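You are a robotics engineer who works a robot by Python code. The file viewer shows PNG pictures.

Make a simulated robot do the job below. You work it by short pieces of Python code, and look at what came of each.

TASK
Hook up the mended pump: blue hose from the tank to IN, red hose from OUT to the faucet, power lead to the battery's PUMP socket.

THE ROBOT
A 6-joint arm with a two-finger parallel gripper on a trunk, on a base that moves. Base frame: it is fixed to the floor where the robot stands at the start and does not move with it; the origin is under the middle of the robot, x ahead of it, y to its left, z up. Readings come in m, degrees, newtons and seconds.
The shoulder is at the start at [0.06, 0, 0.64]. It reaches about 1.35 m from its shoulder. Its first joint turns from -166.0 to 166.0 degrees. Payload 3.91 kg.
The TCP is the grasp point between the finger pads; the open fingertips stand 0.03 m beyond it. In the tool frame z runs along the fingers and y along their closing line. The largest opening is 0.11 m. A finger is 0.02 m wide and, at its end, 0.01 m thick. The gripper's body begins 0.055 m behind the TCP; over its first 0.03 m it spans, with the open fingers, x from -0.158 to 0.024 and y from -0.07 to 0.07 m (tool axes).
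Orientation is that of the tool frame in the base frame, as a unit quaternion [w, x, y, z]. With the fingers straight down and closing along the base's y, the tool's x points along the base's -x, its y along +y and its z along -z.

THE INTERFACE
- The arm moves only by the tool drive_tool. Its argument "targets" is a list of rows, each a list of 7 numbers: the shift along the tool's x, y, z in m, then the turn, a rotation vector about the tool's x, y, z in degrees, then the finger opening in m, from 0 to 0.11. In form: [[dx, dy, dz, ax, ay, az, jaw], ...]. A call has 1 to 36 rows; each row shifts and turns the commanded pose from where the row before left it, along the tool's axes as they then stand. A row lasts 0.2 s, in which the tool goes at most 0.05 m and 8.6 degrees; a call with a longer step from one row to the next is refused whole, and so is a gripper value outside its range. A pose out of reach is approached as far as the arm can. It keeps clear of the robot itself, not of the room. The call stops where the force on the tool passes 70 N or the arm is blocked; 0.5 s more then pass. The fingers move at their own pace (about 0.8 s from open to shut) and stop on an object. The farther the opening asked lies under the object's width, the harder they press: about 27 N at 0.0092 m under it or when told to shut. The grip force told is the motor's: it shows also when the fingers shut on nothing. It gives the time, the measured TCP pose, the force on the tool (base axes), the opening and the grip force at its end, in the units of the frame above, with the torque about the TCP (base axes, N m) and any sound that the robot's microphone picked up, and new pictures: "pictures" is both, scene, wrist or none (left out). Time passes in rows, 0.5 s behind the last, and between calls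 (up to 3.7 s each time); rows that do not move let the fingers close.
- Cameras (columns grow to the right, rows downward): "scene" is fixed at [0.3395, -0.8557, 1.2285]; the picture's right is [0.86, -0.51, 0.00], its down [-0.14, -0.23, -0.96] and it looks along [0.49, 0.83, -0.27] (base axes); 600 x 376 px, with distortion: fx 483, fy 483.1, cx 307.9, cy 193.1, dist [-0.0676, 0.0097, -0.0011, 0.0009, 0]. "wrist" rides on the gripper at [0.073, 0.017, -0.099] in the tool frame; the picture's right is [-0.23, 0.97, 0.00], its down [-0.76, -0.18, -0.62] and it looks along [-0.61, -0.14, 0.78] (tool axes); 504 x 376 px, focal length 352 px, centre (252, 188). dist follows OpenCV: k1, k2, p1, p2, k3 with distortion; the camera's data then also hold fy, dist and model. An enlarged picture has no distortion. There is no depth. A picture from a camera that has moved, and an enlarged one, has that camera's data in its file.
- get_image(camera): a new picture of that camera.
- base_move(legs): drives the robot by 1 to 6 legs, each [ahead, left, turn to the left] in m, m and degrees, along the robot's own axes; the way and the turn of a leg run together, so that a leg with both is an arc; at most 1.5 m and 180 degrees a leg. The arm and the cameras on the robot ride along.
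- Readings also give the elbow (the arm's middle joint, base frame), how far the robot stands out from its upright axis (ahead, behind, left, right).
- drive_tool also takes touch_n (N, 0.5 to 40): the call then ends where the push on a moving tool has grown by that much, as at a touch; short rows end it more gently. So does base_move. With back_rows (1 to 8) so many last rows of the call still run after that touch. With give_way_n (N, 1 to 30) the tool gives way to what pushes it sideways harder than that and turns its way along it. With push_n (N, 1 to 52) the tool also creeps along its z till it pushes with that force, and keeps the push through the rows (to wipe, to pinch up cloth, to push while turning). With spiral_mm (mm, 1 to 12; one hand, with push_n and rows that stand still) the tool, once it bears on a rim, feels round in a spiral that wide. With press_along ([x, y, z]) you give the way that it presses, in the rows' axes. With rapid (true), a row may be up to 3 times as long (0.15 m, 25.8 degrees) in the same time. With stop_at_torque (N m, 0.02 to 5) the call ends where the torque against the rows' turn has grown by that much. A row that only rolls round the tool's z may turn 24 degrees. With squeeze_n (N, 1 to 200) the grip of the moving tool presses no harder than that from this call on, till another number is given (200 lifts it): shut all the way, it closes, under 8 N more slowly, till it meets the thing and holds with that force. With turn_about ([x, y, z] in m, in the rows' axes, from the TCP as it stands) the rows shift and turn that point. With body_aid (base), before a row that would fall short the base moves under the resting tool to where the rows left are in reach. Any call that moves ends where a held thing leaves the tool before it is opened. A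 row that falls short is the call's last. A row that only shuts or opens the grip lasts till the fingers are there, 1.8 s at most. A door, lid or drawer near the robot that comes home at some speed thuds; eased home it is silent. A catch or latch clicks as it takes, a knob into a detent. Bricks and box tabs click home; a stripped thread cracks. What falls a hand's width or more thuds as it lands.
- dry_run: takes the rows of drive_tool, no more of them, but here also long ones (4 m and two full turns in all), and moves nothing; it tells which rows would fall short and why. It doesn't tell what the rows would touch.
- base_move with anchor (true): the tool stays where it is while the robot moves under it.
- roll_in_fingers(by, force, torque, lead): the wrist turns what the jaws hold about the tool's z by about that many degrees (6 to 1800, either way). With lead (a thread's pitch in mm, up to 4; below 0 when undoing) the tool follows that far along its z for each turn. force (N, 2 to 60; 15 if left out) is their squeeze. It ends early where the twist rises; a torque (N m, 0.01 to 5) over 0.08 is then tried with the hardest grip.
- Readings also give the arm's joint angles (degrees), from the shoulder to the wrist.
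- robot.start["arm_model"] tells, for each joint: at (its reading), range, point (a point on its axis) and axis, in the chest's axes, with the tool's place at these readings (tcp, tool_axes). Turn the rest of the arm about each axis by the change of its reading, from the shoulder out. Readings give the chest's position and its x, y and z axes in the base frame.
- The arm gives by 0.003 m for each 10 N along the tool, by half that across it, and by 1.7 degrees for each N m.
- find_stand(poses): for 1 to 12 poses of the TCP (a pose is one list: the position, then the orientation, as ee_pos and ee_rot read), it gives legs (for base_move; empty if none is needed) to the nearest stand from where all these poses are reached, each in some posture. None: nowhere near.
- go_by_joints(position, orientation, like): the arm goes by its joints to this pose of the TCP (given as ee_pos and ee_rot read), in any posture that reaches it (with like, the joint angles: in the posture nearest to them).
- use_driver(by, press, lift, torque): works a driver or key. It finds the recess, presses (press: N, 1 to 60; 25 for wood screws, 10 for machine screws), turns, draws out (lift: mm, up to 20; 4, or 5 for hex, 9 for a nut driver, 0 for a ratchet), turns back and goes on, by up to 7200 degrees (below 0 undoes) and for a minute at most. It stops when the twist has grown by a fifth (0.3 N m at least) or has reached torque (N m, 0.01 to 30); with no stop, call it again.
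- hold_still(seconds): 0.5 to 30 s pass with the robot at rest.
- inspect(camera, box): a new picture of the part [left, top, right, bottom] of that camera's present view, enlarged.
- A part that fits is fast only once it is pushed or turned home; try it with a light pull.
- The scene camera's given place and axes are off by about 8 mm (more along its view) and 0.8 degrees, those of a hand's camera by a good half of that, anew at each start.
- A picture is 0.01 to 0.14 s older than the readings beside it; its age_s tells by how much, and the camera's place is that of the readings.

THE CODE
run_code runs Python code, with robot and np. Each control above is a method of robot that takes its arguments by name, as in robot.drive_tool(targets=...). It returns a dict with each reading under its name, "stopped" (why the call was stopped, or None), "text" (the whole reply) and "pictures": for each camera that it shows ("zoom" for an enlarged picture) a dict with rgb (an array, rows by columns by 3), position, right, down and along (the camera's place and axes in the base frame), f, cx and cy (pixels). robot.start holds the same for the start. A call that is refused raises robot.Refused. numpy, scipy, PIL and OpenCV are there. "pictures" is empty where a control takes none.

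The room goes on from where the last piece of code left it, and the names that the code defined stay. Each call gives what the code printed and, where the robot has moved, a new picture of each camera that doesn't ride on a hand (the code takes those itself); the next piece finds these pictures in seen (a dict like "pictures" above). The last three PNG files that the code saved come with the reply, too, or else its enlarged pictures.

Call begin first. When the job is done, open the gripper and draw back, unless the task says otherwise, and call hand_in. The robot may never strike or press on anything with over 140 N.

Request:
begin()

```text
The code runs in /workdir/runs/start0.
t: 0.0
ee_pos: [0.4995, -0.3225, 1.1873]
ee_rot: [-0.001, 0.0, 1.0, 0.0]
ft_force: [1.0, -0.7, -0.3]
wrist_torque: [-0.03, 0.04, -0.01]
width: 0.11
gripper_force: 0.1
joint angles: [36.4, -2.9, 0.0, 80.7, 0.0, 102.1, -36.4]
elbow: [0.0744, -0.0122, 1.2323]
robot x, y, heading: [-0.005, -0.0001, 0.2]
stands out: [0.659, 0.305, 0.305, 0.392]
chest position: [0.0618, -0.0007, 0.6401]
chest axes: [[1.0, 0.0, -0.0024], [0.0, 1.0, 0.001], [0.0024, -0.001, 1.0]]
at 0 s; pictures: scene
```

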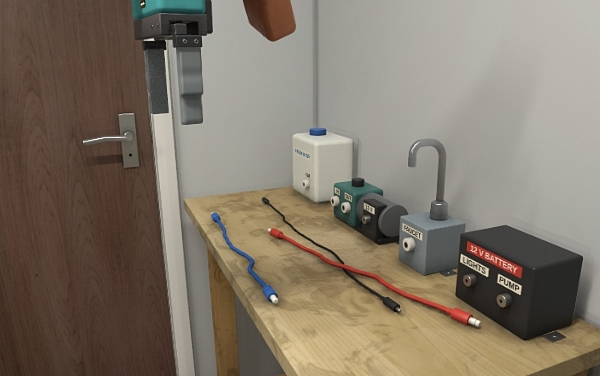

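```python
import json
print({k:v for k,v in robot.start.items() if k not in('pictures',)})
from PIL import Image
def save(p,name):
    Image.fromarray(np.asarray(p['rgb']).astype(np.uint8)).save(name)
r=robot.inspect(camera='scene',box=[280,110,440,250]); z=r['pictures']['zoom']; print({k:v for k,v in z.items() if k!='rgb'}, z['rgb'].shape); save(z,'a.png')
r=robot.inspect(camera='scene',box=[390,190,600,360]); z=r['pictures']['zoom']; save(z,'b.png')
r=robot.get_image(camera='wrist'); z=r['pictures']['wrist']; save(z,'c.png');print({k:v for k,v in z.items() if k!='rgb'})
```

```text
{'stopped': None, 'text': 't: 0.0\nee_pos: [0.4995, -0.3225, 1.1873]\nee_rot: [-0.001, 0.0, 1.0, 0.0]\nft_force: [1.0, -0.7, -0.3]\nwrist_torque: [-0.03, 0.04, -0.01]\nwidth: 0.11\ngripper_force: 0.1\njoint angles: [36.4, -2.9, 0.0, 80.7, 0.0, 102.1, -36.4]\nelbow: [0.0744, -0.0122, 1.2323]\nrobot x, y, heading: [-0.005, -0.0001, 0.2]\nstands out: [0.659, 0.305, 0.305, 0.392]\nchest position: [0.0618, -0.0007, 0.6401]\nchest axes: [[1.0, 0.0, -0.0024], [0.0, 1.0, 0.001], [0.0024, -0.001, 1.0]]', 't': 0.0, 'ee_pos': [0.4995, -0.3225, 1.1873], 'ee_rot': [-0.001, 0.0, 1.0, 0.0], 'ft_force': [1.0, -0.7, -0.3], 'wrist_torque': [-0.03, 0.04, -0.01], 'width': 0.11, 'gripper_force': 0.1, 'joint angles': [36.4, -2.9, 0.0, 80.7, 0.0, 102.1, -36.4], 'elbow': [0.0744, -0.0122, 1.2323], 'robot x, y, heading': [-0.005, -0.0001, 0.2], 'stands out': [0.659, 0.305, 0.305, 0.392], 'chest position': [0.0618, -0.0007, 0.6401], 'chest axes': [[1.0, 0.0, -0.0024], [0.0, 1.0, 0.001], [0.0024, -0.001, 1.0]], 'arm_model': {'at': [36.37, -2.89, 0.0, 80.75, 0.04, 102.07, -36.35], 'range': [[-164.0, 164.0], [-84.0, 118.0], [0.0, 0.0], [2.0, 147.0], [-164.0, 164.0], [-115.0, 115.0], [-172.0, 172.0]], 'point': [[-0.0012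, 0.0005, -0.1493], [-0.0015, 0.0007, 0.0007], [-0.0091, 0.0062, 0.1783], [0.0102, -0.0084, 0.5951], [0.1401, -0.1041, 0.6775], [0.4328, -0.3197, 0.7567], [0.4331, -0.3198, 0.6867]], 'axis': [[0.0024, -0.001, -1.0], [0.5929, 0.8053, 0.0006], [0.0, 0.0, 0.0], [0.5929, 0.8053, 0.0006], [0.7868, -0.5795, 0.2127], [0.5928, 0.8053, 0.0013], [0.0037, -0.0012, -1.0]], 'slides': [False, False, False, False, False, False, False], 'tcp': [0.4336, -0.3199, 0.5517], 'tool_axes': [[-1.0, 0.0, -0.0037], [0.0, 1.0, -0.0012], [0.0037, -0.0012, -1.0]]}}
{'position': array([ 0.3395, -0.8557,  1.2285]), 'right': array([ 0.8586, -0.5126,  0.    ]), 'down': array([-0.1359, -0.2277, -0.9642]), 'along': array([ 0.4942,  0.8279, -0.2651]), 'f': 1292.4, 'cx': 159.5, 'cy': 223.4, 'age_s': 0.026} (377, 600, 3)
{'position': array([ 0.4265, -0.306 ,  1.2866]), 'right': array([ 2.266e-01,  9.739e-01, -9.000e-04]), 'down': array([ 0.7631, -0.177 ,  0.6216]), 'along': array([ 0.6052, -0.1415, -0.7834]), 'f': 352.5, 'cx': 252.0, 'cy': 188.0, 'age_s': 0.033}
at 0 s; pictures: a.png, b.png, c.png
```

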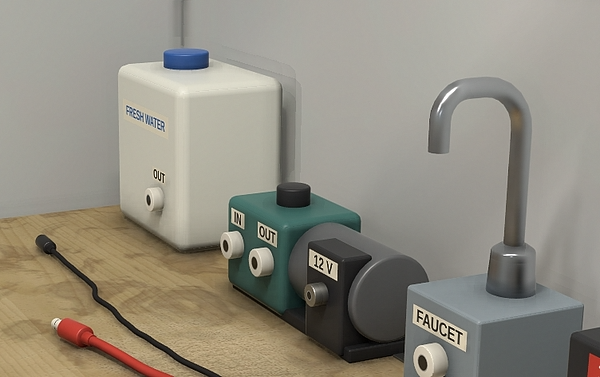

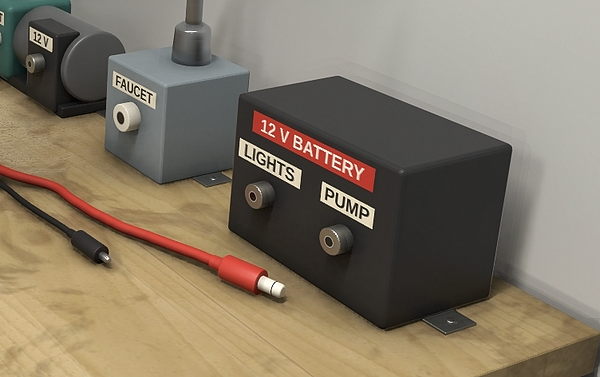

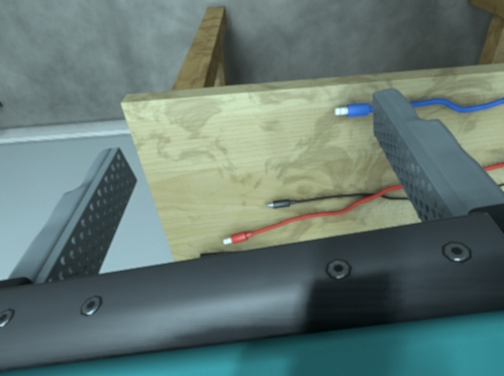

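```python
import cv2
from scipy.spatial.transform import Rotation as Rot
np.set_printoptions(precision=4,suppress=True)
def ray(p,u,v):
    fx=p['f']; fy=p.get('fy',fx)
    if p.get('dist') is not None and np.any(np.array(p['dist'])!=0):
        K=np.array([[fx,0,p['cx']],[0,fy,p['cy']],[0,0,1.]])
        x,y=cv2.undistortPoints(np.array([[[u,v]]],float),K,np.array(p['dist'],float))[0,0]
    else:
        x=(u-p['cx'])/fx; y=(v-p['cy'])/fy
    d=np.array(p['along'])+x*np.array(p['right'])+y*np.array(p['down'])
    return np.array(p['position'],float),d/np.linalg.norm(d)
def tri(obs):
    A=np.zeros((3,3));b=np.zeros(3)
    rs=[ray(p,u,v) for p,u,v in obs]
    for o,d in rs:
        M=np.eye(3)-np.outer(d,d);A+=M;b+=M@o
    X=np.linalg.solve(A,b)
    return X,[round(float(np.linalg.norm(np.cross(X-o,d))),4) for o,d in rs]
def onz(p,u,v,z):
    o,d=ray(p,u,v);return o+d*(z-o[2])/d[2]
def onplane(p,u,v,P,n):
    o,d=ray(p,u,v);return o+d*np.dot(np.array(P)-o,n)/np.dot(d,n)
def proj(p,X):
    q=np.array(X)-np.array(p['position'])
    x=q@np.array(p['right']);y=q@np.array(p['down']);z=q@np.array(p['along'])
    x/=z;y/=z
    if p.get('dist') is not None:
        k1,k2,p1,p2,k3=p['dist'];r2=x*x+y*y;k=1+k1*r2+k2*r2*r2+k3*r2**3
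        x,y=x*k+2*p1*x*y+p2*(r2+2*x*x),y*k+p1*(r2+2*y*y)+2*p2*x*y
    return np.array([p['cx']+p['f']*x,p['cy']+p.get('fy',p['f'])*y])
S0=robot.get_image(camera='scene')['pictures']['scene'];print({k:v for k,v in S0.items() if k!='rgb'})
W0=z
for n,a,b in [('red',(479,324),(224,242)),('blue',(276,301),(336,112)),('black',(401,311),(267,205))]:
    print(n,tri([(S0,*a),(W0,*b)]))
Image.fromarray(S0['rgb']).resize((1800,1128),Image.LANCZOS).save('a.png')
```

```text
{'position': array([ 0.3395, -0.8557,  1.2285]), 'right': array([ 0.8586, -0.5126,  0.    ]), 'down': array([-0.1359, -0.2277, -0.9642]), 'along': array([ 0.4942,  0.8279, -0.2651]), 'f': 483.0, 'cx': 307.9, 'cy': 193.1, 'fy': 483.1, 'dist': array([-0.0676,  0.0097, -0.0011,  0.0009,  0.    ]), 'model': 'radial', 'age_s': 0.026}
red (array([ 0.8612, -0.4578,  0.8645]), [0.002, 0.002])
blue (array([ 0.6482, -0.2469,  0.8682]), [0.0034, 0.0034])
black (array([ 0.7941, -0.3673,  0.8633]), [0.0011, 0.0011])
at 0 s; pictures: a.png
```

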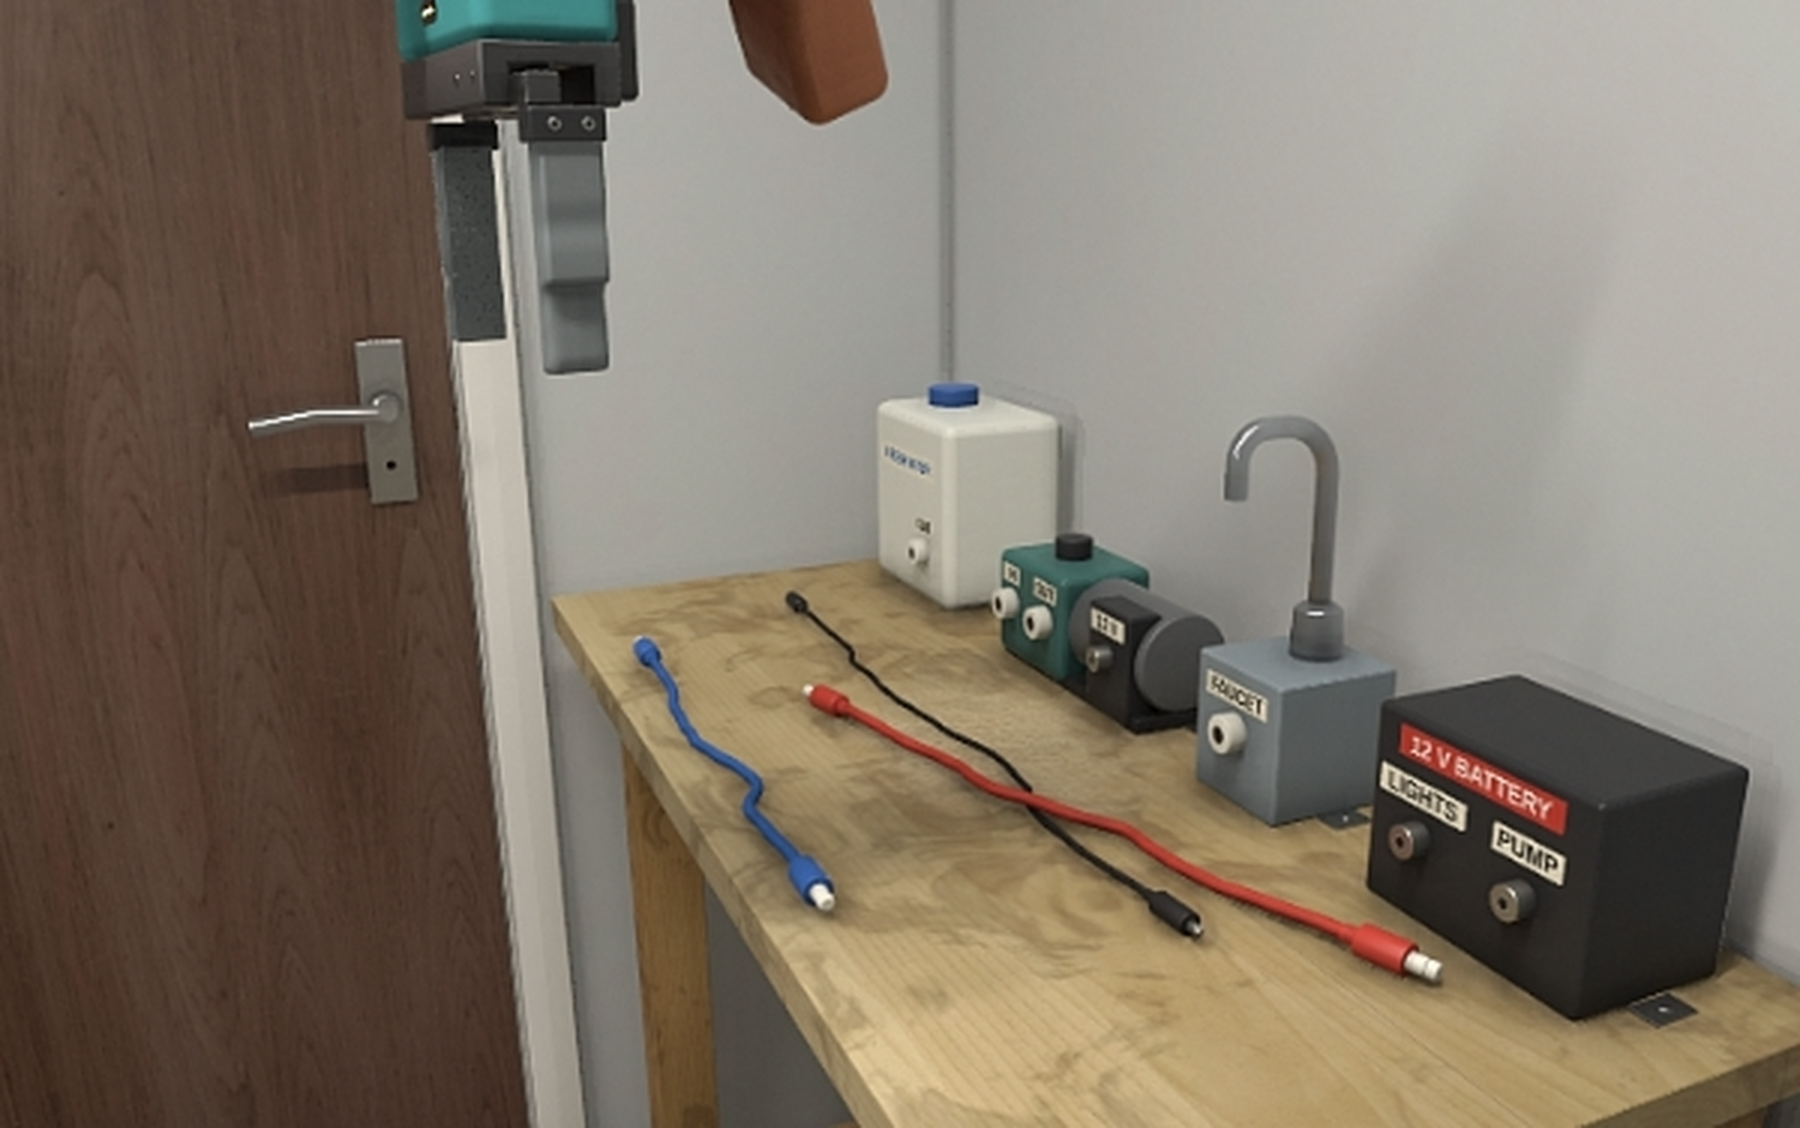

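```python
pts={'tblFL':(553,600),'tblfront':(880,1100),'tankFL':(880,565),'tankFR':(948,608),'pumpFL':(1005,650),'pump12R':(1135,733),'fauFL':(1198,783),'fauFR':(1275,826),'batFL':(1368,888),'batFR':(1575,1020),'batBR':(1714,975)}
for k,(u,v) in pts.items(): print(k,onz(S0,u/3,v/3,0.855))
pts={'blueL':(645,650),'blueR':(810,880),'redL':(825,699),'redR':(1382,948),'blkL':(796,602),'blkR':(1173,912)}
for k,(u,v) in pts.items(): print(k,onz(S0,u/3,v/3,0.865))
for k,(u,v) in {'tank':(914,552),'IN':(1000,603),'OUT':(1034,623),'12V':(1094,659),'fau':(1220,735),'lights':(1402,841),'pump':(1505,903)}.items():
    print(k,onz(S0,u/3,v/3,0.905))
print(onz(W0,122,97,.855),onz(W0,500,65,.855),onz(W0,178,260,.855))
```

```text
tblFL [0.7029 0.4246 0.855 ]
tblfront [ 0.5937 -0.3936  0.855 ]
tankFL [1.0258 0.38   0.855 ]
tankFR [1.0044 0.2151 0.855 ]
pumpFL [0.9805 0.0872 0.855 ]
pump12R [ 0.9544 -0.1152  0.855 ]
fauFL [ 0.9336 -0.2055  0.855 ]
fauFR [ 0.93   -0.2794  0.855 ]
batFL [ 0.9169 -0.3654  0.855 ]
batFR [ 0.8989 -0.5101  0.855 ]
batBR [ 0.9924 -0.5225  0.855 ]
blueL [0.7141 0.21   0.865 ]
blueR [ 0.6501 -0.2154  0.865 ]
redL [0.7869 0.034  0.865 ]
redR [ 0.859 -0.427  0.865]
blkL [0.8796 0.2723 0.865 ]
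blkR [ 0.795 -0.344  0.865]
tank [0.9827 0.239  0.905 ]
IN [0.9582 0.0625 0.905 ]
OUT [0.9503 0.0042 0.905 ]
12V [ 0.937  -0.0881  0.905 ]
fau [ 0.9142 -0.2438  0.905 ]
lights [ 0.8936 -0.4041  0.905 ]
pump [ 0.8829 -0.476   0.905 ]
[ 0.575  -0.5141  0.855 ] [ 0.6414 -0.0449  0.855 ] [ 0.8958 -0.5573  0.855 ]
at 0 s; pictures: none, as the robot has not moved
```

```python
ST={'r':robot.start,'jaw':0.11}
def q2R(q): return Rot.from_quat([q[1],q[2],q[3],q[0]]).as_matrix()
def R2q(R):
    x,y,z,w=Rot.from_matrix(R).as_quat(); return [float(w),float(x),float(y),float(z)]
def upd(r):
    if 'ee_pos' in r: ST['r']=r
    return r
def pose():
    r=ST['r']; return np.array(r['ee_pos']),q2R(r['ee_rot'])
def brief(r=None):
    r=r or ST['r']
    print('t',r.get('t'),'pos',r['ee_pos'],'F',r['ft_force'],'T',r['wrist_torque'],'w',r['width'],'g',r['gripper_force'],'J',r['joint angles'],'stop',r['stopped'])
def rows_between(P0,R0,P1,R1,jaw,step=0.035,astep=7.0,pivot=None):
    # straight path of the pivot point (tool coords), slerp of rotation
    pv=np.zeros(3) if pivot is None else np.array(pivot)
    A=P0+R0@pv;B=P1+R1@pv
    rv=Rot.from_matrix(R0.T@R1).as_rotvec()
    n=int(max(1,np.ceil((np.linalg.norm(B-A)+np.linalg.norm(rv)*np.linalg.norm(pv))/step),np.ceil(np.degrees(np.linalg.norm(rv))/astep)))
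    rows=[];Pp,Rp=P0,R0
    for i in range(1,n+1):
        Ri=R0@Rot.from_rotvec(rv*i/n).as_matrix();Pi=A+(B-A)*i/n-Ri@pv
        rows.append([*map(float,Rp.T@(Pi-Pp)),*map(float,np.degrees(rv/n)),float(jaw)])
        Pp,Rp=Pi,Ri
    return rows
def plan(wps,jaw=None,**kw):
    P,R=pose();rows=[]
    jaw=ST['jaw'] if jaw is None else jaw
    for P1,R1 in wps:
        P1=P if P1 is None else np.array(P1,float);R1=R if R1 is None else R1
        rows+=rows_between(P,R,P1,R1,jaw,**kw);P,R=P1,R1
    return rows
def run(rows,quiet=False,**kw):
    for i in range(0,len(rows),36):
        r=upd(robot.drive_tool(targets=rows[i:i+36],**kw));ST['jaw']=rows[i:i+36][-1][6]
        if r['stopped']: print('STOPPED',r['text']);break
    if not quiet: brief(r)
    return r
def go(P=None,R=None,jaw=None,step=0.035,astep=7.0,pivot=None,quiet=False,**kw):
    return run(plan([(P,R)],jaw,step=step,astep=astep,pivot=pivot),quiet=quiet,**kw)
def dry(wps):
    r=robot.dry_run(targets=plan(wps,step=0.3,astep=40));print(r['text']);return r
def Rtool(yaw,tilt=0,roll=0):
    # yaw: heading of the tool's -x (handle side); tilt>0: fingers lean toward the heading (handle goes up); roll about heading
    R=np.array([[-1,0,0],[0,1,0],[0,0,-1.]])
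    return Rot.from_euler('z',yaw,degrees=True).as_matrix()@Rot.from_euler('x',roll,degrees=True).as_matrix()@Rot.from_euler('y',-tilt,degrees=True).as_matrix()@R
def cam(c='wrist'):
    return robot.get_image(camera=c)['pictures'][c]
def zoom(c,box):
    return robot.inspect(camera=c,box=[int(b) for b in box])['pictures']['zoom']
def big(p,name,k=2):
    im=Image.fromarray(np.asarray(p['rgb']).astype(np.uint8));im.resize((int(im.width*k),int(im.height*k)),Image.LANCZOS).save(name)
print(Rtool(0,30))
go([0.62,-0.2,1.05],Rtool(-30))
S=cam('scene');big(S,'a.png',2.5);W=cam();big(W,'b.png')
```

```text
[[-0.866  0.     0.5  ]
 [ 0.     1.     0.   ]
 [-0.5    0.    -0.866]]
t 2.9 pos [0.6183, -0.1994, 1.054] F [0.2, -0.5, -0.6] T [0.0, 0.02, 0.0] w 0.11 g 0.1 J [19.8, -0.5, 0.0, 92.5, 0.3, 87.8, 10.0] stop None
at 3 s; pictures: scene, a.png, b.png
```

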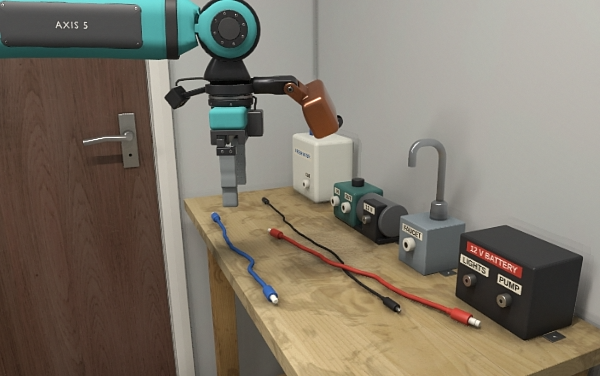

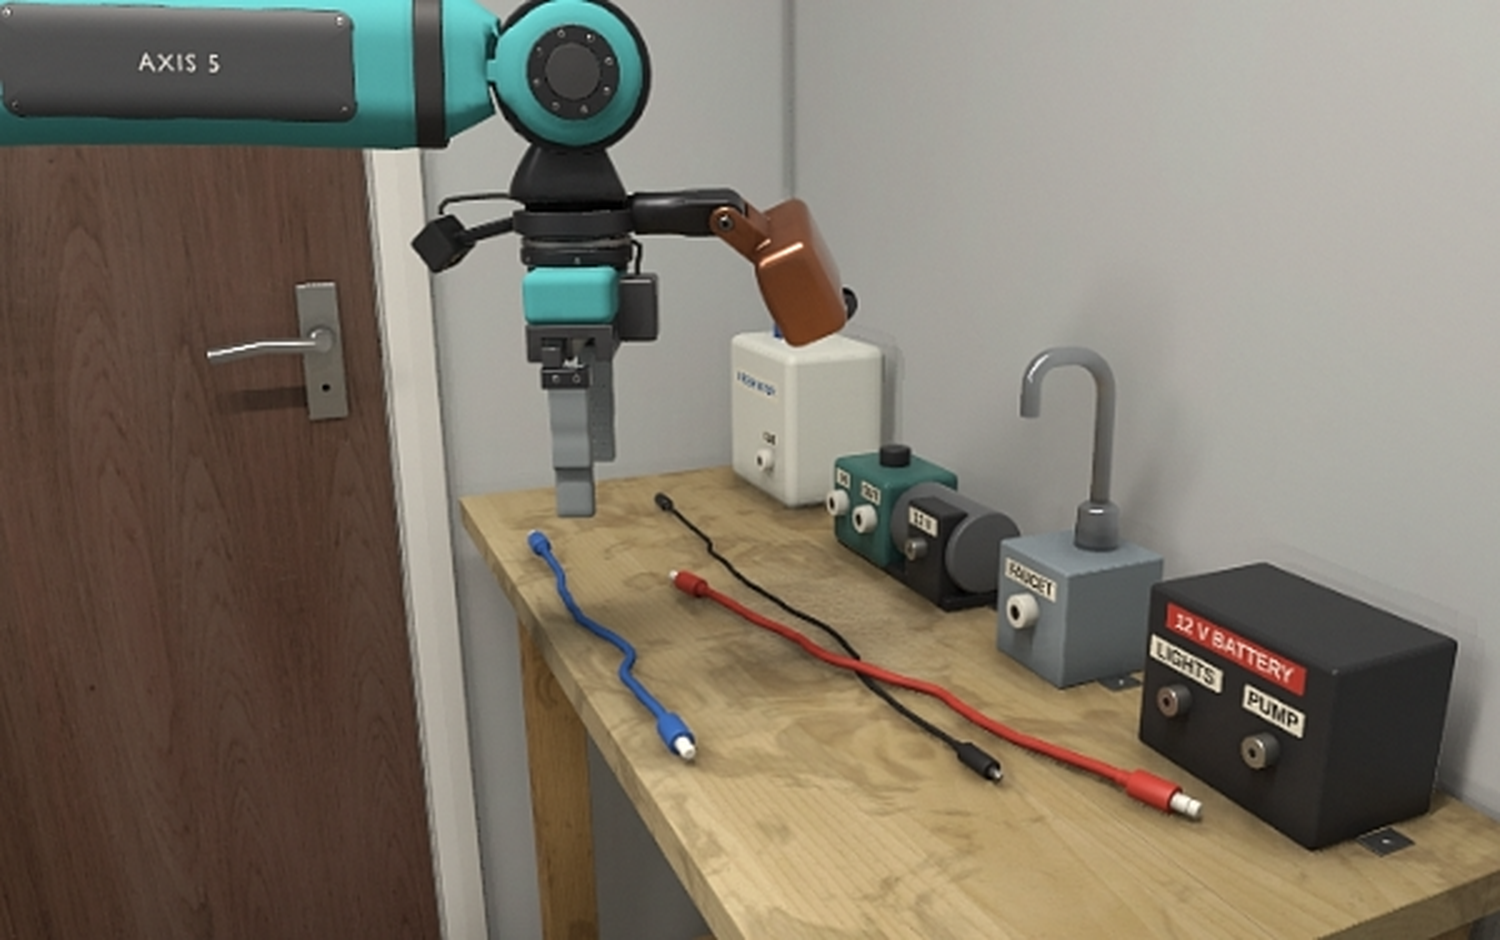

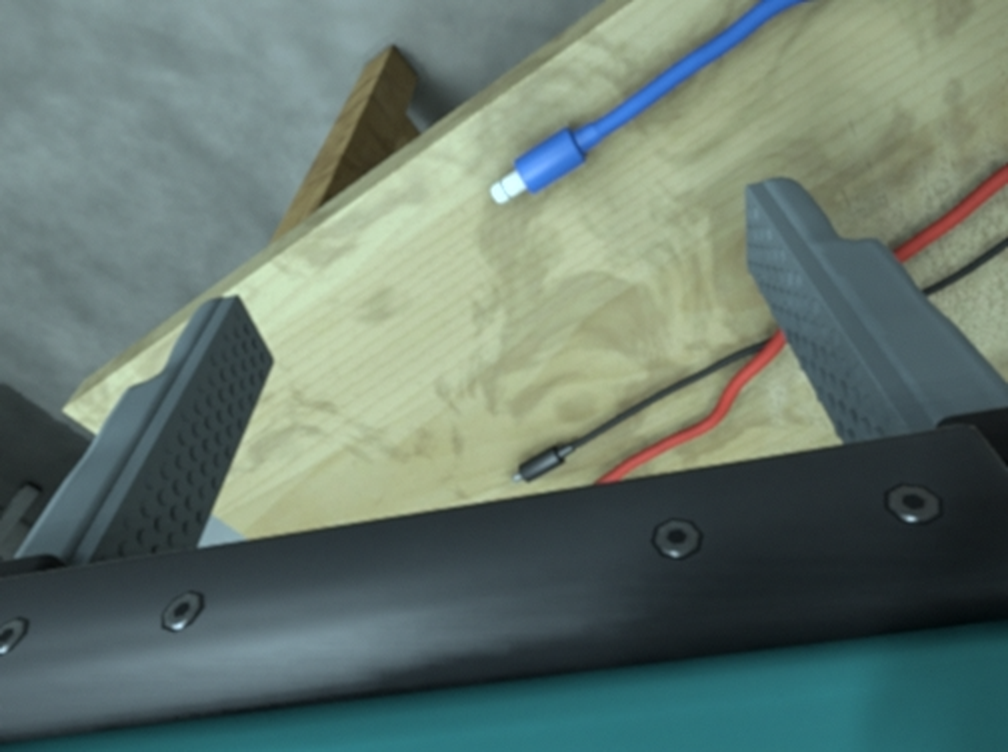

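```python
r=upd(robot.hold_still(seconds=0.5));brief()
P,R=pose()
Z=zoom('scene',[150,40,370,220]);big(Z,'a.png',2)
for k,(u,v) in {'cam_out':(412,243),'cam_low':(436,273),'cam_top':(443,213),'cam_in':(475,245),'or_low':(795,346),'or_far':(846,325),'or_top':(800,200),'knob':(858,300),'wrist':(572,72),'wristL':(650,72),'body_r':(658,340),'body_l':(524,320)}.items():
    print(k,[R.T@(onplane(S,u/2.5,v/2.5,P+R[:,1]*yy,R[:,1])-P) for yy in (0,-0.05)])
for yy in(-0.055,0.055):
    print(proj(S,P+R@np.array([0,yy,0.03]))*2.5)
```

```text
t 3.4 pos [0.6183, -0.1994, 1.054] F [-0.4, 0.0, 0.1] T [0.0, -0.03, -0.02] w 0.11 g 0.1 J [19.8, -0.5, 0.0, 92.5, 0.3, 87.8, 10.0] stop None
cam_out [array([ 0.1098,  0.    , -0.1246]), array([ 0.0961, -0.05  , -0.1285])]
cam_low [array([ 0.097 ,  0.    , -0.1073]), array([ 0.0842, -0.05  , -0.1124])]
cam_top [array([ 0.0906, -0.    , -0.1415]), array([ 0.0783, -0.05  , -0.1441])]
cam_in [array([ 0.0733,  0.    , -0.1232]), array([ 0.0621, -0.05  , -0.1271])]
or_low [array([-0.1119, -0.    , -0.0634]), array([-0.11  , -0.05  , -0.0716])]
or_far [array([-0.1419, -0.    , -0.0758]), array([-0.1378, -0.05  , -0.0831])]
or_top [array([-0.1143, -0.    , -0.1478]), array([-0.1122, -0.05  , -0.15  ])]
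knob [array([-0.1487,  0.    , -0.0905]), array([-0.1441, -0.05  , -0.0967])]
wrist [array([ 0.0134,  0.    , -0.2184]), array([ 0.0065, -0.05  , -0.2156])]
wristL [array([-0.0301,  0.    , -0.2182]), array([-0.034 , -0.05  , -0.2154])]
body_r [array([-0.0312,  0.    , -0.0673]), array([-0.035 , -0.05  , -0.0752])]
body_l [array([ 0.0471,  0.    , -0.0796]), array([ 0.0378, -0.05  , -0.0866])]
[600.1907 526.3766]
[619.8202 474.901 ]
at 3 s; pictures: scene, a.png
```

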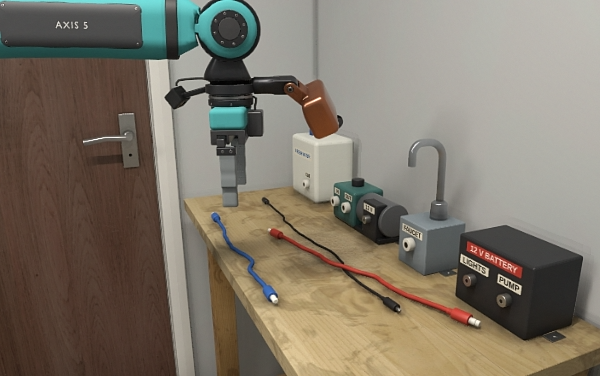

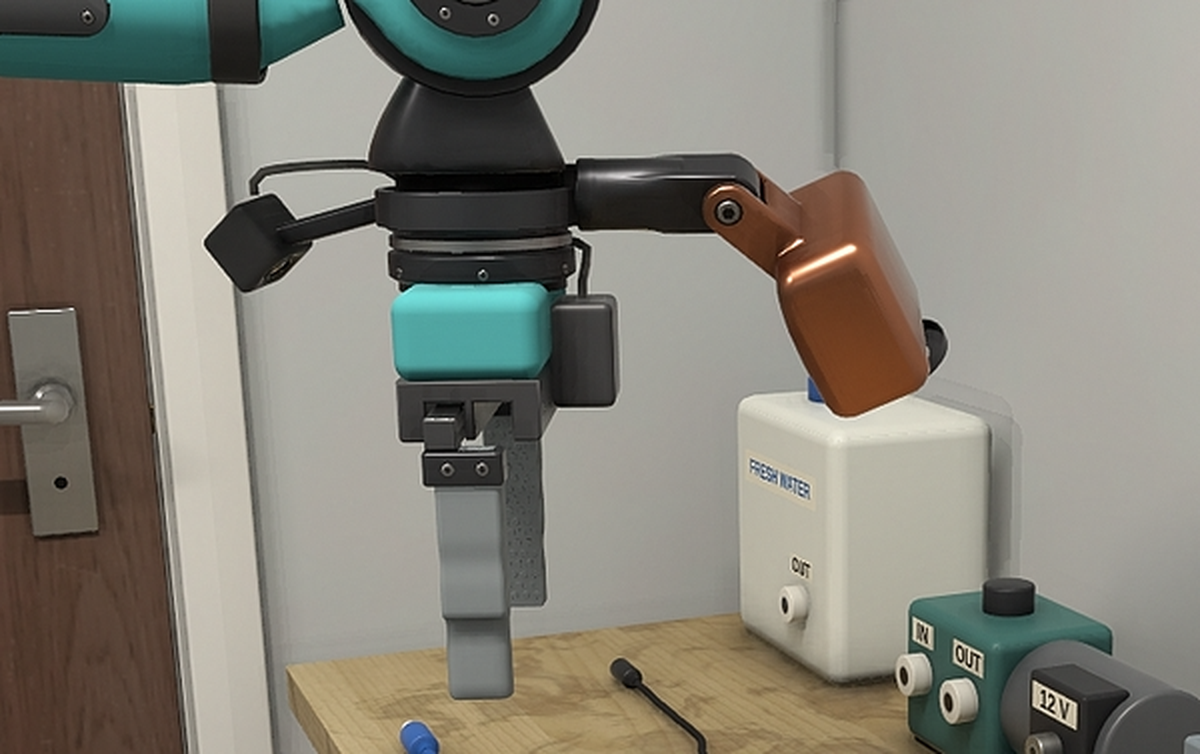

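```python
yaw0=-7.5
n=np.array([np.cos(np.radians(yaw0)),np.sin(np.radians(yaw0)),0]);lat=np.array([-n[1],n[0],0])
F0=np.array([0.932,-0.2425,0.855])
for k,(u,v) in {'outlet':(1236,500),'spoutfront':(1224,470),'top':(1283,417),'stem':(1322,600),'boxtop':(1240,662),'sock':(1220,735)}.items():
    X=onplane(S0,u/3,v/3,F0,lat);print(k,X,(X-F0)@n,X[2]-.855)
for k,(u,v) in {'tanktopFL':(880,405),'tanktopFR':(945,433),'tanksock':(925,551),'pumptop':(1005,552),'battop':(1603,803),'battopL':(1383,703)}.items():
    X=onplane(S0,u/3,v/3,F0,n);print(k,X,X[2]-.855)
```

```text
outlet [ 0.9187 -0.2407  1.0496] -0.013420176623209306 0.19460887412384054
spoutfront [ 0.9092 -0.2395  1.0681] -0.022998057292344838 0.2131211135009945
top [ 0.9483 -0.2447  1.0966] 0.01647292479716483 0.24155550428851758
stem [ 0.9865 -0.2497  0.981 ] 0.054984506636325835 0.12596118753950836
boxtop [ 0.9285 -0.242   0.9487] -0.003529154531748508 0.09371347166839361
sock [ 0.9172 -0.2406  0.9033] -0.014922651499256477 0.04829277981281521
tanktopFL [1.0098 0.3488 1.0223] 0.16731720564797348
tanktopFR [0.99   0.1983 1.0189] 0.16387950194145273
tanksock [0.9957 0.2413 0.9038] 0.04875331039885844
pumptop [0.9745 0.0806 0.9407] 0.08573287390788265
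battop [ 0.8969 -0.5092  0.9651] 0.11012741434466455
battopL [ 0.916  -0.3644  0.9632] 0.10824667583595238
at 3 s; pictures: none, as the robot has not moved
```

```python
def goto(P,R=None,jaw=None,**kw):
    R=pose()[1] if R is None else R
    r=go(P,R,jaw,quiet=True,**kw)
    for i in range(2):
        if r['stopped']: break
        p,Rm=pose()
        e=np.linalg.norm(p-np.array(P));a=np.degrees(np.linalg.norm(Rot.from_matrix(Rm.T@R).as_rotvec()))
        if e<0.0005 and a<0.25: break
        r=go(P,R,jaw,quiet=True)
    brief(r);return r
V={}
def shot(name):
    r=robot.get_image(camera='wrist');p=r['pictures']['wrist'];p['P'],p['R']=pose();V[name]=p;return p
def sheet(ps,name,k=1.5,cols=2,rot=False):
    ims=[Image.fromarray(np.asarray(p['rgb'] if isinstance(p,dict) else p).astype(np.uint8)) for p in ps]
    if rot: ims=[i.rotate(180) for i in ims]
    w=int(max(i.width for i in ims)*k);h=int(max(i.height for i in ims)*k)
    o=Image.new('RGB',(w*min(cols,len(ims)),h*((len(ims)+cols-1)//cols)))
    for j,i in enumerate(ims): o.paste(i.resize((int(i.width*k),int(i.height*k)),Image.LANCZOS),((j%cols)*w,(j//cols)*h))
    o.save(name)
def T(s,d,z): # s: lateral (left +) from the faucet, d: distance in front of the faces
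    return np.array([*(F0+lat*s-n*d)[:2],z])
goto(T(0.0,0.22,1.05),Rtool(yaw0,25));shot('f1')
goto(T(-0.2,0.17,1.01),Rtool(yaw0,25));shot('b1')
goto(T(0.0,0.2,1.03),Rtool(yaw0,25))
goto(T(0.24,0.16,1.01),Rtool(yaw0,25));shot('p1')
goto(T(0.45,0.16,1.03),Rtool(yaw0,25));shot('t1')
sheet([V[k] for k in('f1','b1','p1','t1')],'a.png',1.6)
```

```text
t 6.3 pos [0.7151, -0.214, 1.0496] F [-0.2, -0.4, -0.1] T [0.02, -0.01, 0.0] w 0.11 g 0.0 J [19.5, 0.4, 0.0, 93.8, 5.6, 61.2, -13.4] stop None
t 9.3 pos [0.7358, -0.4192, 1.0094] F [-0.3, 0.4, 0.8] T [0.0, -0.03, 0.02] w 0.11 g 0.0 J [34.7, 11.6, 0.0, 84.5, 12.8, 62.0, -31.3] stop None
t 12.5 pos [0.7343, -0.2155, 1.0303] F [0.5, -0.4, -0.4] T [0.04, 0.0, 0.05] w 0.11 g 0.1 J [19.3, 2.2, 0.0, 93.9, 6.2, 59.1, -13.8] stop None
t 16.3 pos [0.8046, 0.0148, 1.0116] F [0.2, 0.5, 0.3] T [0.03, -0.03, -0.01] w 0.11 g 0.1 J [-2.2, 6.1, 0.0, 91.2, -4.6, 58.4, 11.4] stop None
t 19.4 pos [0.8322, 0.2244, 1.0297] F [0.5, -0.6, 0.6] T [0.03, 0.0, 0.04] w 0.11 g 0.1 J [-19.0, 12.2, 0.0, 81.6, -12.2, 63.7, 30.0] stop None
at 19 s; pictures: scene, a.png
```

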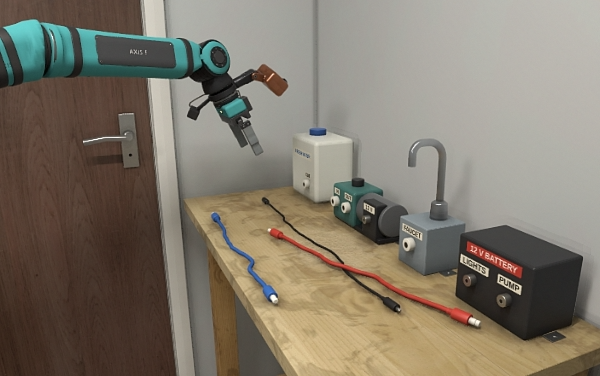

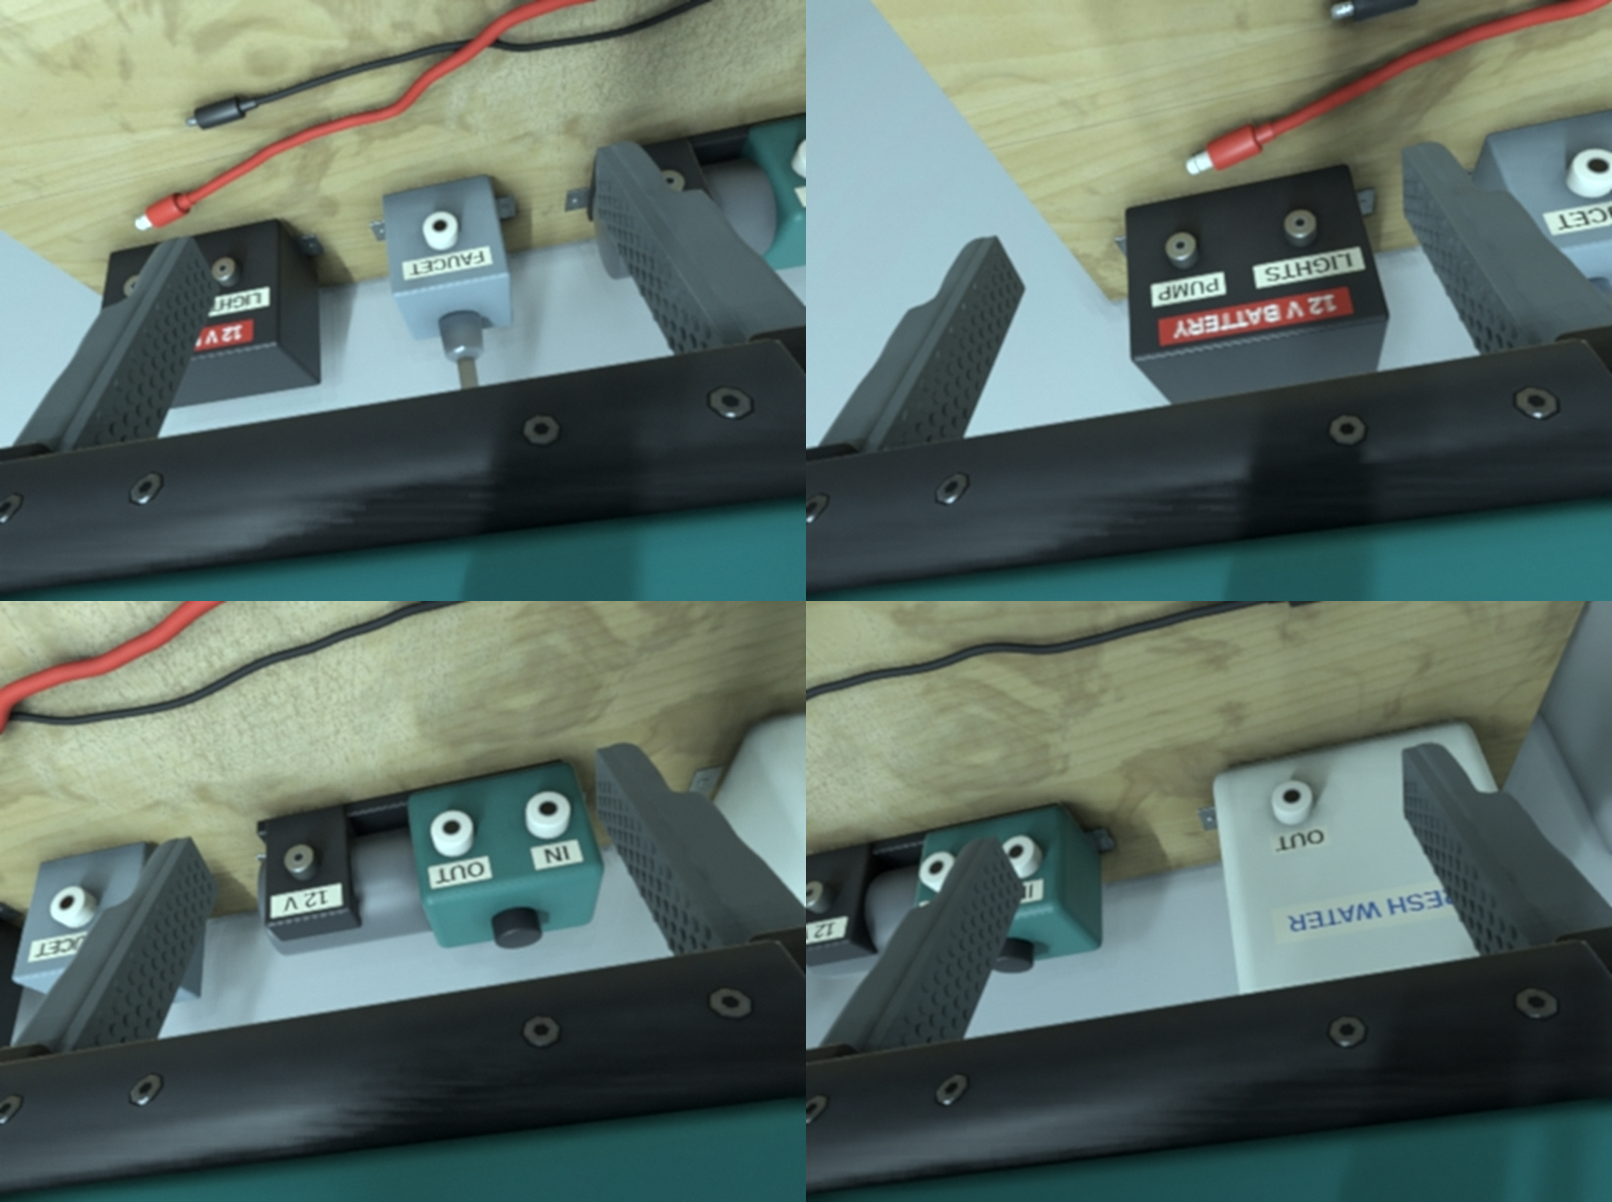

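```python
C0=np.array([0.073,0.017,-0.099])
def lookP(X,R,D=0.3,aim=(0,0,0.02)):
    d=np.array(aim)-C0;d/=np.linalg.norm(d)
    return np.array(X)-R@(C0+d*D)
HP={'cam_out':(0.1,0.017,-0.115),'cam_low':(0.087,0.017,-0.095),'orL1':(-0.123,0.06,-0.065),'orL2':(-0.123,-0.06,-0.065),'orF1':(-0.158,0.06,-0.08),'orF2':(-0.158,-0.06,-0.08),'f1':(0,0.065,0.03),'f2':(0,-0.065,0.03)}
def sdz(X): 
    X=np.array(X);return np.array([(X-F0)@lat,-(X-F0)@n,X[2]])
def clear(P,R):
    return {k:tuple(np.round(sdz(P+R@np.array(v)),3)) for k,v in HP.items()}
tank=T(0.485,0.015,0.903);pump=T(0.25,0.015,0.903);fau=T(0,0.015,0.903);bat=T(-0.2,0.015,0.903)
L=[('t2',tank,Rtool(yaw0+35,30),0.30),('t3',tank,Rtool(yaw0,50),0.28),('t4',T(0.40,0.015,0.903),Rtool(yaw0-30,30),0.32),
('p2',pump,Rtool(yaw0-35,30),0.30),('p3',pump,Rtool(yaw0,50),0.28),('p4',pump,Rtool(yaw0+35,35),0.30),('p5',pump,Rtool(yaw0,5),0.30),('p6',pump,Rtool(yaw0,35,25),0.30),('p7',pump,Rtool(yaw0,35,-25),0.30),
('f2',fau,Rtool(yaw0-35,35),0.34),('f3',fau,Rtool(yaw0,50),0.28),('f4',fau,Rtool(yaw0+30,35),0.34),
('b2',bat,Rtool(yaw0-30,35),0.30),('b3',bat,Rtool(yaw0,50),0.28),('b4',bat,Rtool(yaw0+20,30),0.32)]
for nm,X,R,D in L:
    P=lookP(X,R,D);c=clear(P,R);print(nm,sdz(P),'min d',min(v[1] for v in c.values()),'min z',min(v[2] for v in c.values()),c['orF1'],c['orF2'])
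```

```text
t2 [0.4153 0.1482 0.9957] min d 0.034 min z 0.97 (np.float64(0.52), np.float64(0.103), np.float64(1.144)) (np.float64(0.422), np.float64(0.034), np.float64(1.144))
t3 [0.5018 0.1672 0.9362] min d 0.127 min z 0.917 (np.float64(0.562), np.float64(0.127), np.float64(1.109)) (np.float64(0.442), np.float64(0.127), np.float64(1.109))
t4 [0.502  0.1484 1.0052] min d 0.035 min z 0.979 (np.float64(0.506), np.float64(0.035), np.float64(1.153)) (np.float64(0.402), np.float64(0.095), np.float64(1.153))
p2 [0.3513 0.1261 0.9957] min d 0.012 min z 0.97 (np.float64(0.345), np.float64(0.012), np.float64(1.144)) (np.float64(0.247), np.float64(0.081), np.float64(1.144))
p3 [0.2668 0.1672 0.9362] min d 0.127 min z 0.917 (np.float64(0.327), np.float64(0.127), np.float64(1.109)) (np.float64(0.207), np.float64(0.127), np.float64(1.109))
p4 [0.176  0.1543 0.9824] min d 0.051 min z 0.958 (np.float64(0.273), np.float64(0.12), np.float64(1.139)) (np.float64(0.175), np.float64(0.051), np.float64(1.139))
p5 [0.2693 0.1109 1.05  ] min d -0.04 min z 1.02 (np.float64(0.329), np.float64(-0.04), np.float64(1.144)) (np.float64(0.209), np.float64(-0.04), np.float64(1.144))
p6 [0.2339 0.1716 0.9831] min d 0.088 min z 0.933 (np.float64(0.222), np.float64(0.088), np.float64(1.15)) (np.float64(0.114), np.float64(0.088), np.float64(1.099))
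p7 [0.301  0.1716 0.9668] min d 0.088 min z 0.917 (np.float64(0.421), np.float64(0.088), np.float64(1.083)) (np.float64(0.313), np.float64(0.088), np.float64(1.134))
f2 [0.1304 0.1593 0.9982] min d 0.056 min z 0.974 (np.float64(0.132), np.float64(0.056), np.float64(1.154)) (np.float64(0.033), np.float64(0.125), np.float64(1.154))
f3 [0.0168 0.1672 0.9362] min d 0.127 min z 0.917 (np.float64(0.077), np.float64(0.127), np.float64(1.109)) (np.float64(-0.043), np.float64(0.127), np.float64(1.109))
f4 [-0.0756  0.1942  0.9982] min d 0.092 min z 0.974 (np.float64(0.018), np.float64(0.152), np.float64(1.154)) (np.float64(-0.086), np.float64(0.092), np.float64(1.154))
b2 [-0.105   0.141   0.9824] min d 0.039 min z 0.958 (np.float64(-0.095), np.float64(0.039), np.float64(1.139)) (np.float64(-0.199), np.float64(0.099), np.float64(1.139))
b3 [-0.1832  0.1672  0.9362] min d 0.127 min z 0.917 (np.float64(-0.123), np.float64(0.127), np.float64(1.109)) (np.float64(-0.243), np.float64(0.127), np.float64(1.109))
b4 [-0.2366  0.1789  1.0052] min d 0.067 min z 0.979 (np.float64(-0.147), np.float64(0.108), np.float64(1.153)) (np.float64(-0.26), np.float64(0.067), np.float64(1.153))
at 19 s; pictures: none, as the robot has not moved
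```

```python
SC={}
for nm,X,R,D in L:
    r=goto(lookP(X,R,D),R)
    if r['stopped']: break
    shot(nm);SC[nm]=cam('scene')
ks=[l[0] for l in L if l[0] in V]
sheet([V[k] for k in ks[:9]],'a.png',1.1,3);sheet([V[k] for k in ks[9:]],'b.png',1.1,3)
```

```text
t 22.5 pos [0.8396, 0.1874, 0.9973] F [-1.0, 0.1, -0.1] T [-0.01, -0.02, -0.01] w 0.11 g 0.0 J [-11.6, 10.3, 0.0, 88.4, 9.9, 52.8, -20.2] stop None
t 25.5 pos [0.8302, 0.2785, 0.9383] F [0.0, -0.8, 1.2] T [0.01, -0.03, 0.0] w 0.11 g 0.1 J [-26.1, 10.2, 0.0, 99.6, -47.6, 35.2, 64.9] stop None
t 28.4 pos [0.8499, 0.2739, 1.0061] F [1.1, 0.4, 1.2] T [0.0, 0.0, 0.02] w 0.11 g 0.1 J [-25.5, 18.4, 0.0, 76.3, -28.0, 72.8, 68.7] stop None
t 31.2 pos [0.8543, 0.1227, 0.9963] F [0.7, 0.4, 0.0] T [-0.01, -0.02, 0.0] w 0.11 g 0.0 J [-15.0, 14.3, 0.0, 83.2, -26.9, 67.9, 65.0] stop None
t 35.1 pos [0.8011, 0.0433, 0.9365] F [0.4, -0.1, 0.0] T [0.01, 0.0, -0.02] w 0.11 g 0.1 J [-6.2, 1.5, 0.0, 110.5, -30.0, 21.2, 37.2] stop None
t 38.4 pos [0.8022, -0.0447, 0.9825] F [-1.0, -0.1, 0.4] T [0.04, -0.04, 0.01] w 0.11 g 0.0 J [8.9, 5.0, 0.0, 97.4, 26.1, 51.0, -48.2] stop None
t 42.5 pos [0.8571, 0.0393, 1.0508] F [0.4, 0.5, 0.6] T [0.03, 0.02, -0.03] w 0.11 g 0.0 J [-3.1, 18.2, 0.0, 69.4, -0.9, 87.1, 10.7] stop None
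t 45.5 pos [0.791, 0.0118, 0.9832] F [0.7, -0.7, -0.2] T [0.02, 0.01, -0.03] w 0.11 g 0.0 J [3.9, 1.5, 0.0, 103.1, 28.2, 39.7, -4.4] stop None
t 49.0 pos [0.8017, 0.0789, 0.9644] F [0.3, -0.3, 0.0] T [-0.01, 0.0, -0.01] w 0.11 g 0.1 J [-14.5, 6.3, 0.0, 99.3, -41.5, 53.8, 33.1] stop None
t 52.0 pos [0.7915, -0.0928, 0.9979] F [0.6, 0.3, -0.6] T [-0.01, -0.03, 0.01] w 0.11 g 0.2 J [1.2, 4.6, 0.0, 96.4, -27.9, 54.1, 52.9] stop None
t 55.7 pos [0.769, -0.2043, 0.9371] F [0.4, 0.8, 0.1] T [-0.05, -0.01, 0.01] w 0.11 g 0.0 J [18.4, 0.7, 0.0, 111.2, 24.8, 20.0, -30.6] stop None
t 58.5 pos [0.73, -0.2925, 0.9989] F [0.0, 0.2, 0.4] T [-0.06, 0.01, -0.02] w 0.11 g 0.0 J [31.0, 5.6, 0.0, 95.1, 31.9, 60.6, -64.7] stop None
t 62.2 pos [0.779, -0.3284, 0.9822] F [-0.1, -0.2, -0.2] T [-0.03, 0.02, 0.02] w 0.11 g 0.1 J [22.4, 7.9, 0.0, 94.0, -12.0, 44.4, 21.1] stop None
t 65.0 pos [0.7415, -0.4015, 0.9375] F [0.8, 0.0, -0.3] T [-0.02, -0.02, -0.02] w 0.11 g 0.1 J [36.0, 7.1, 0.0, 103.7, 45.8, 30.9, -60.7] stop None
t 67.7 pos [0.7232, -0.4542, 1.0055] F [0.6, -0.2, 0.5] T [0.01, 0.01, 0.0] w 0.11 g 0.1 J [40.2, 13.6, 0.0, 83.2, 25.6, 65.9, -59.5] stop None
at 68 s; pictures: scene, a.png, b.png
```

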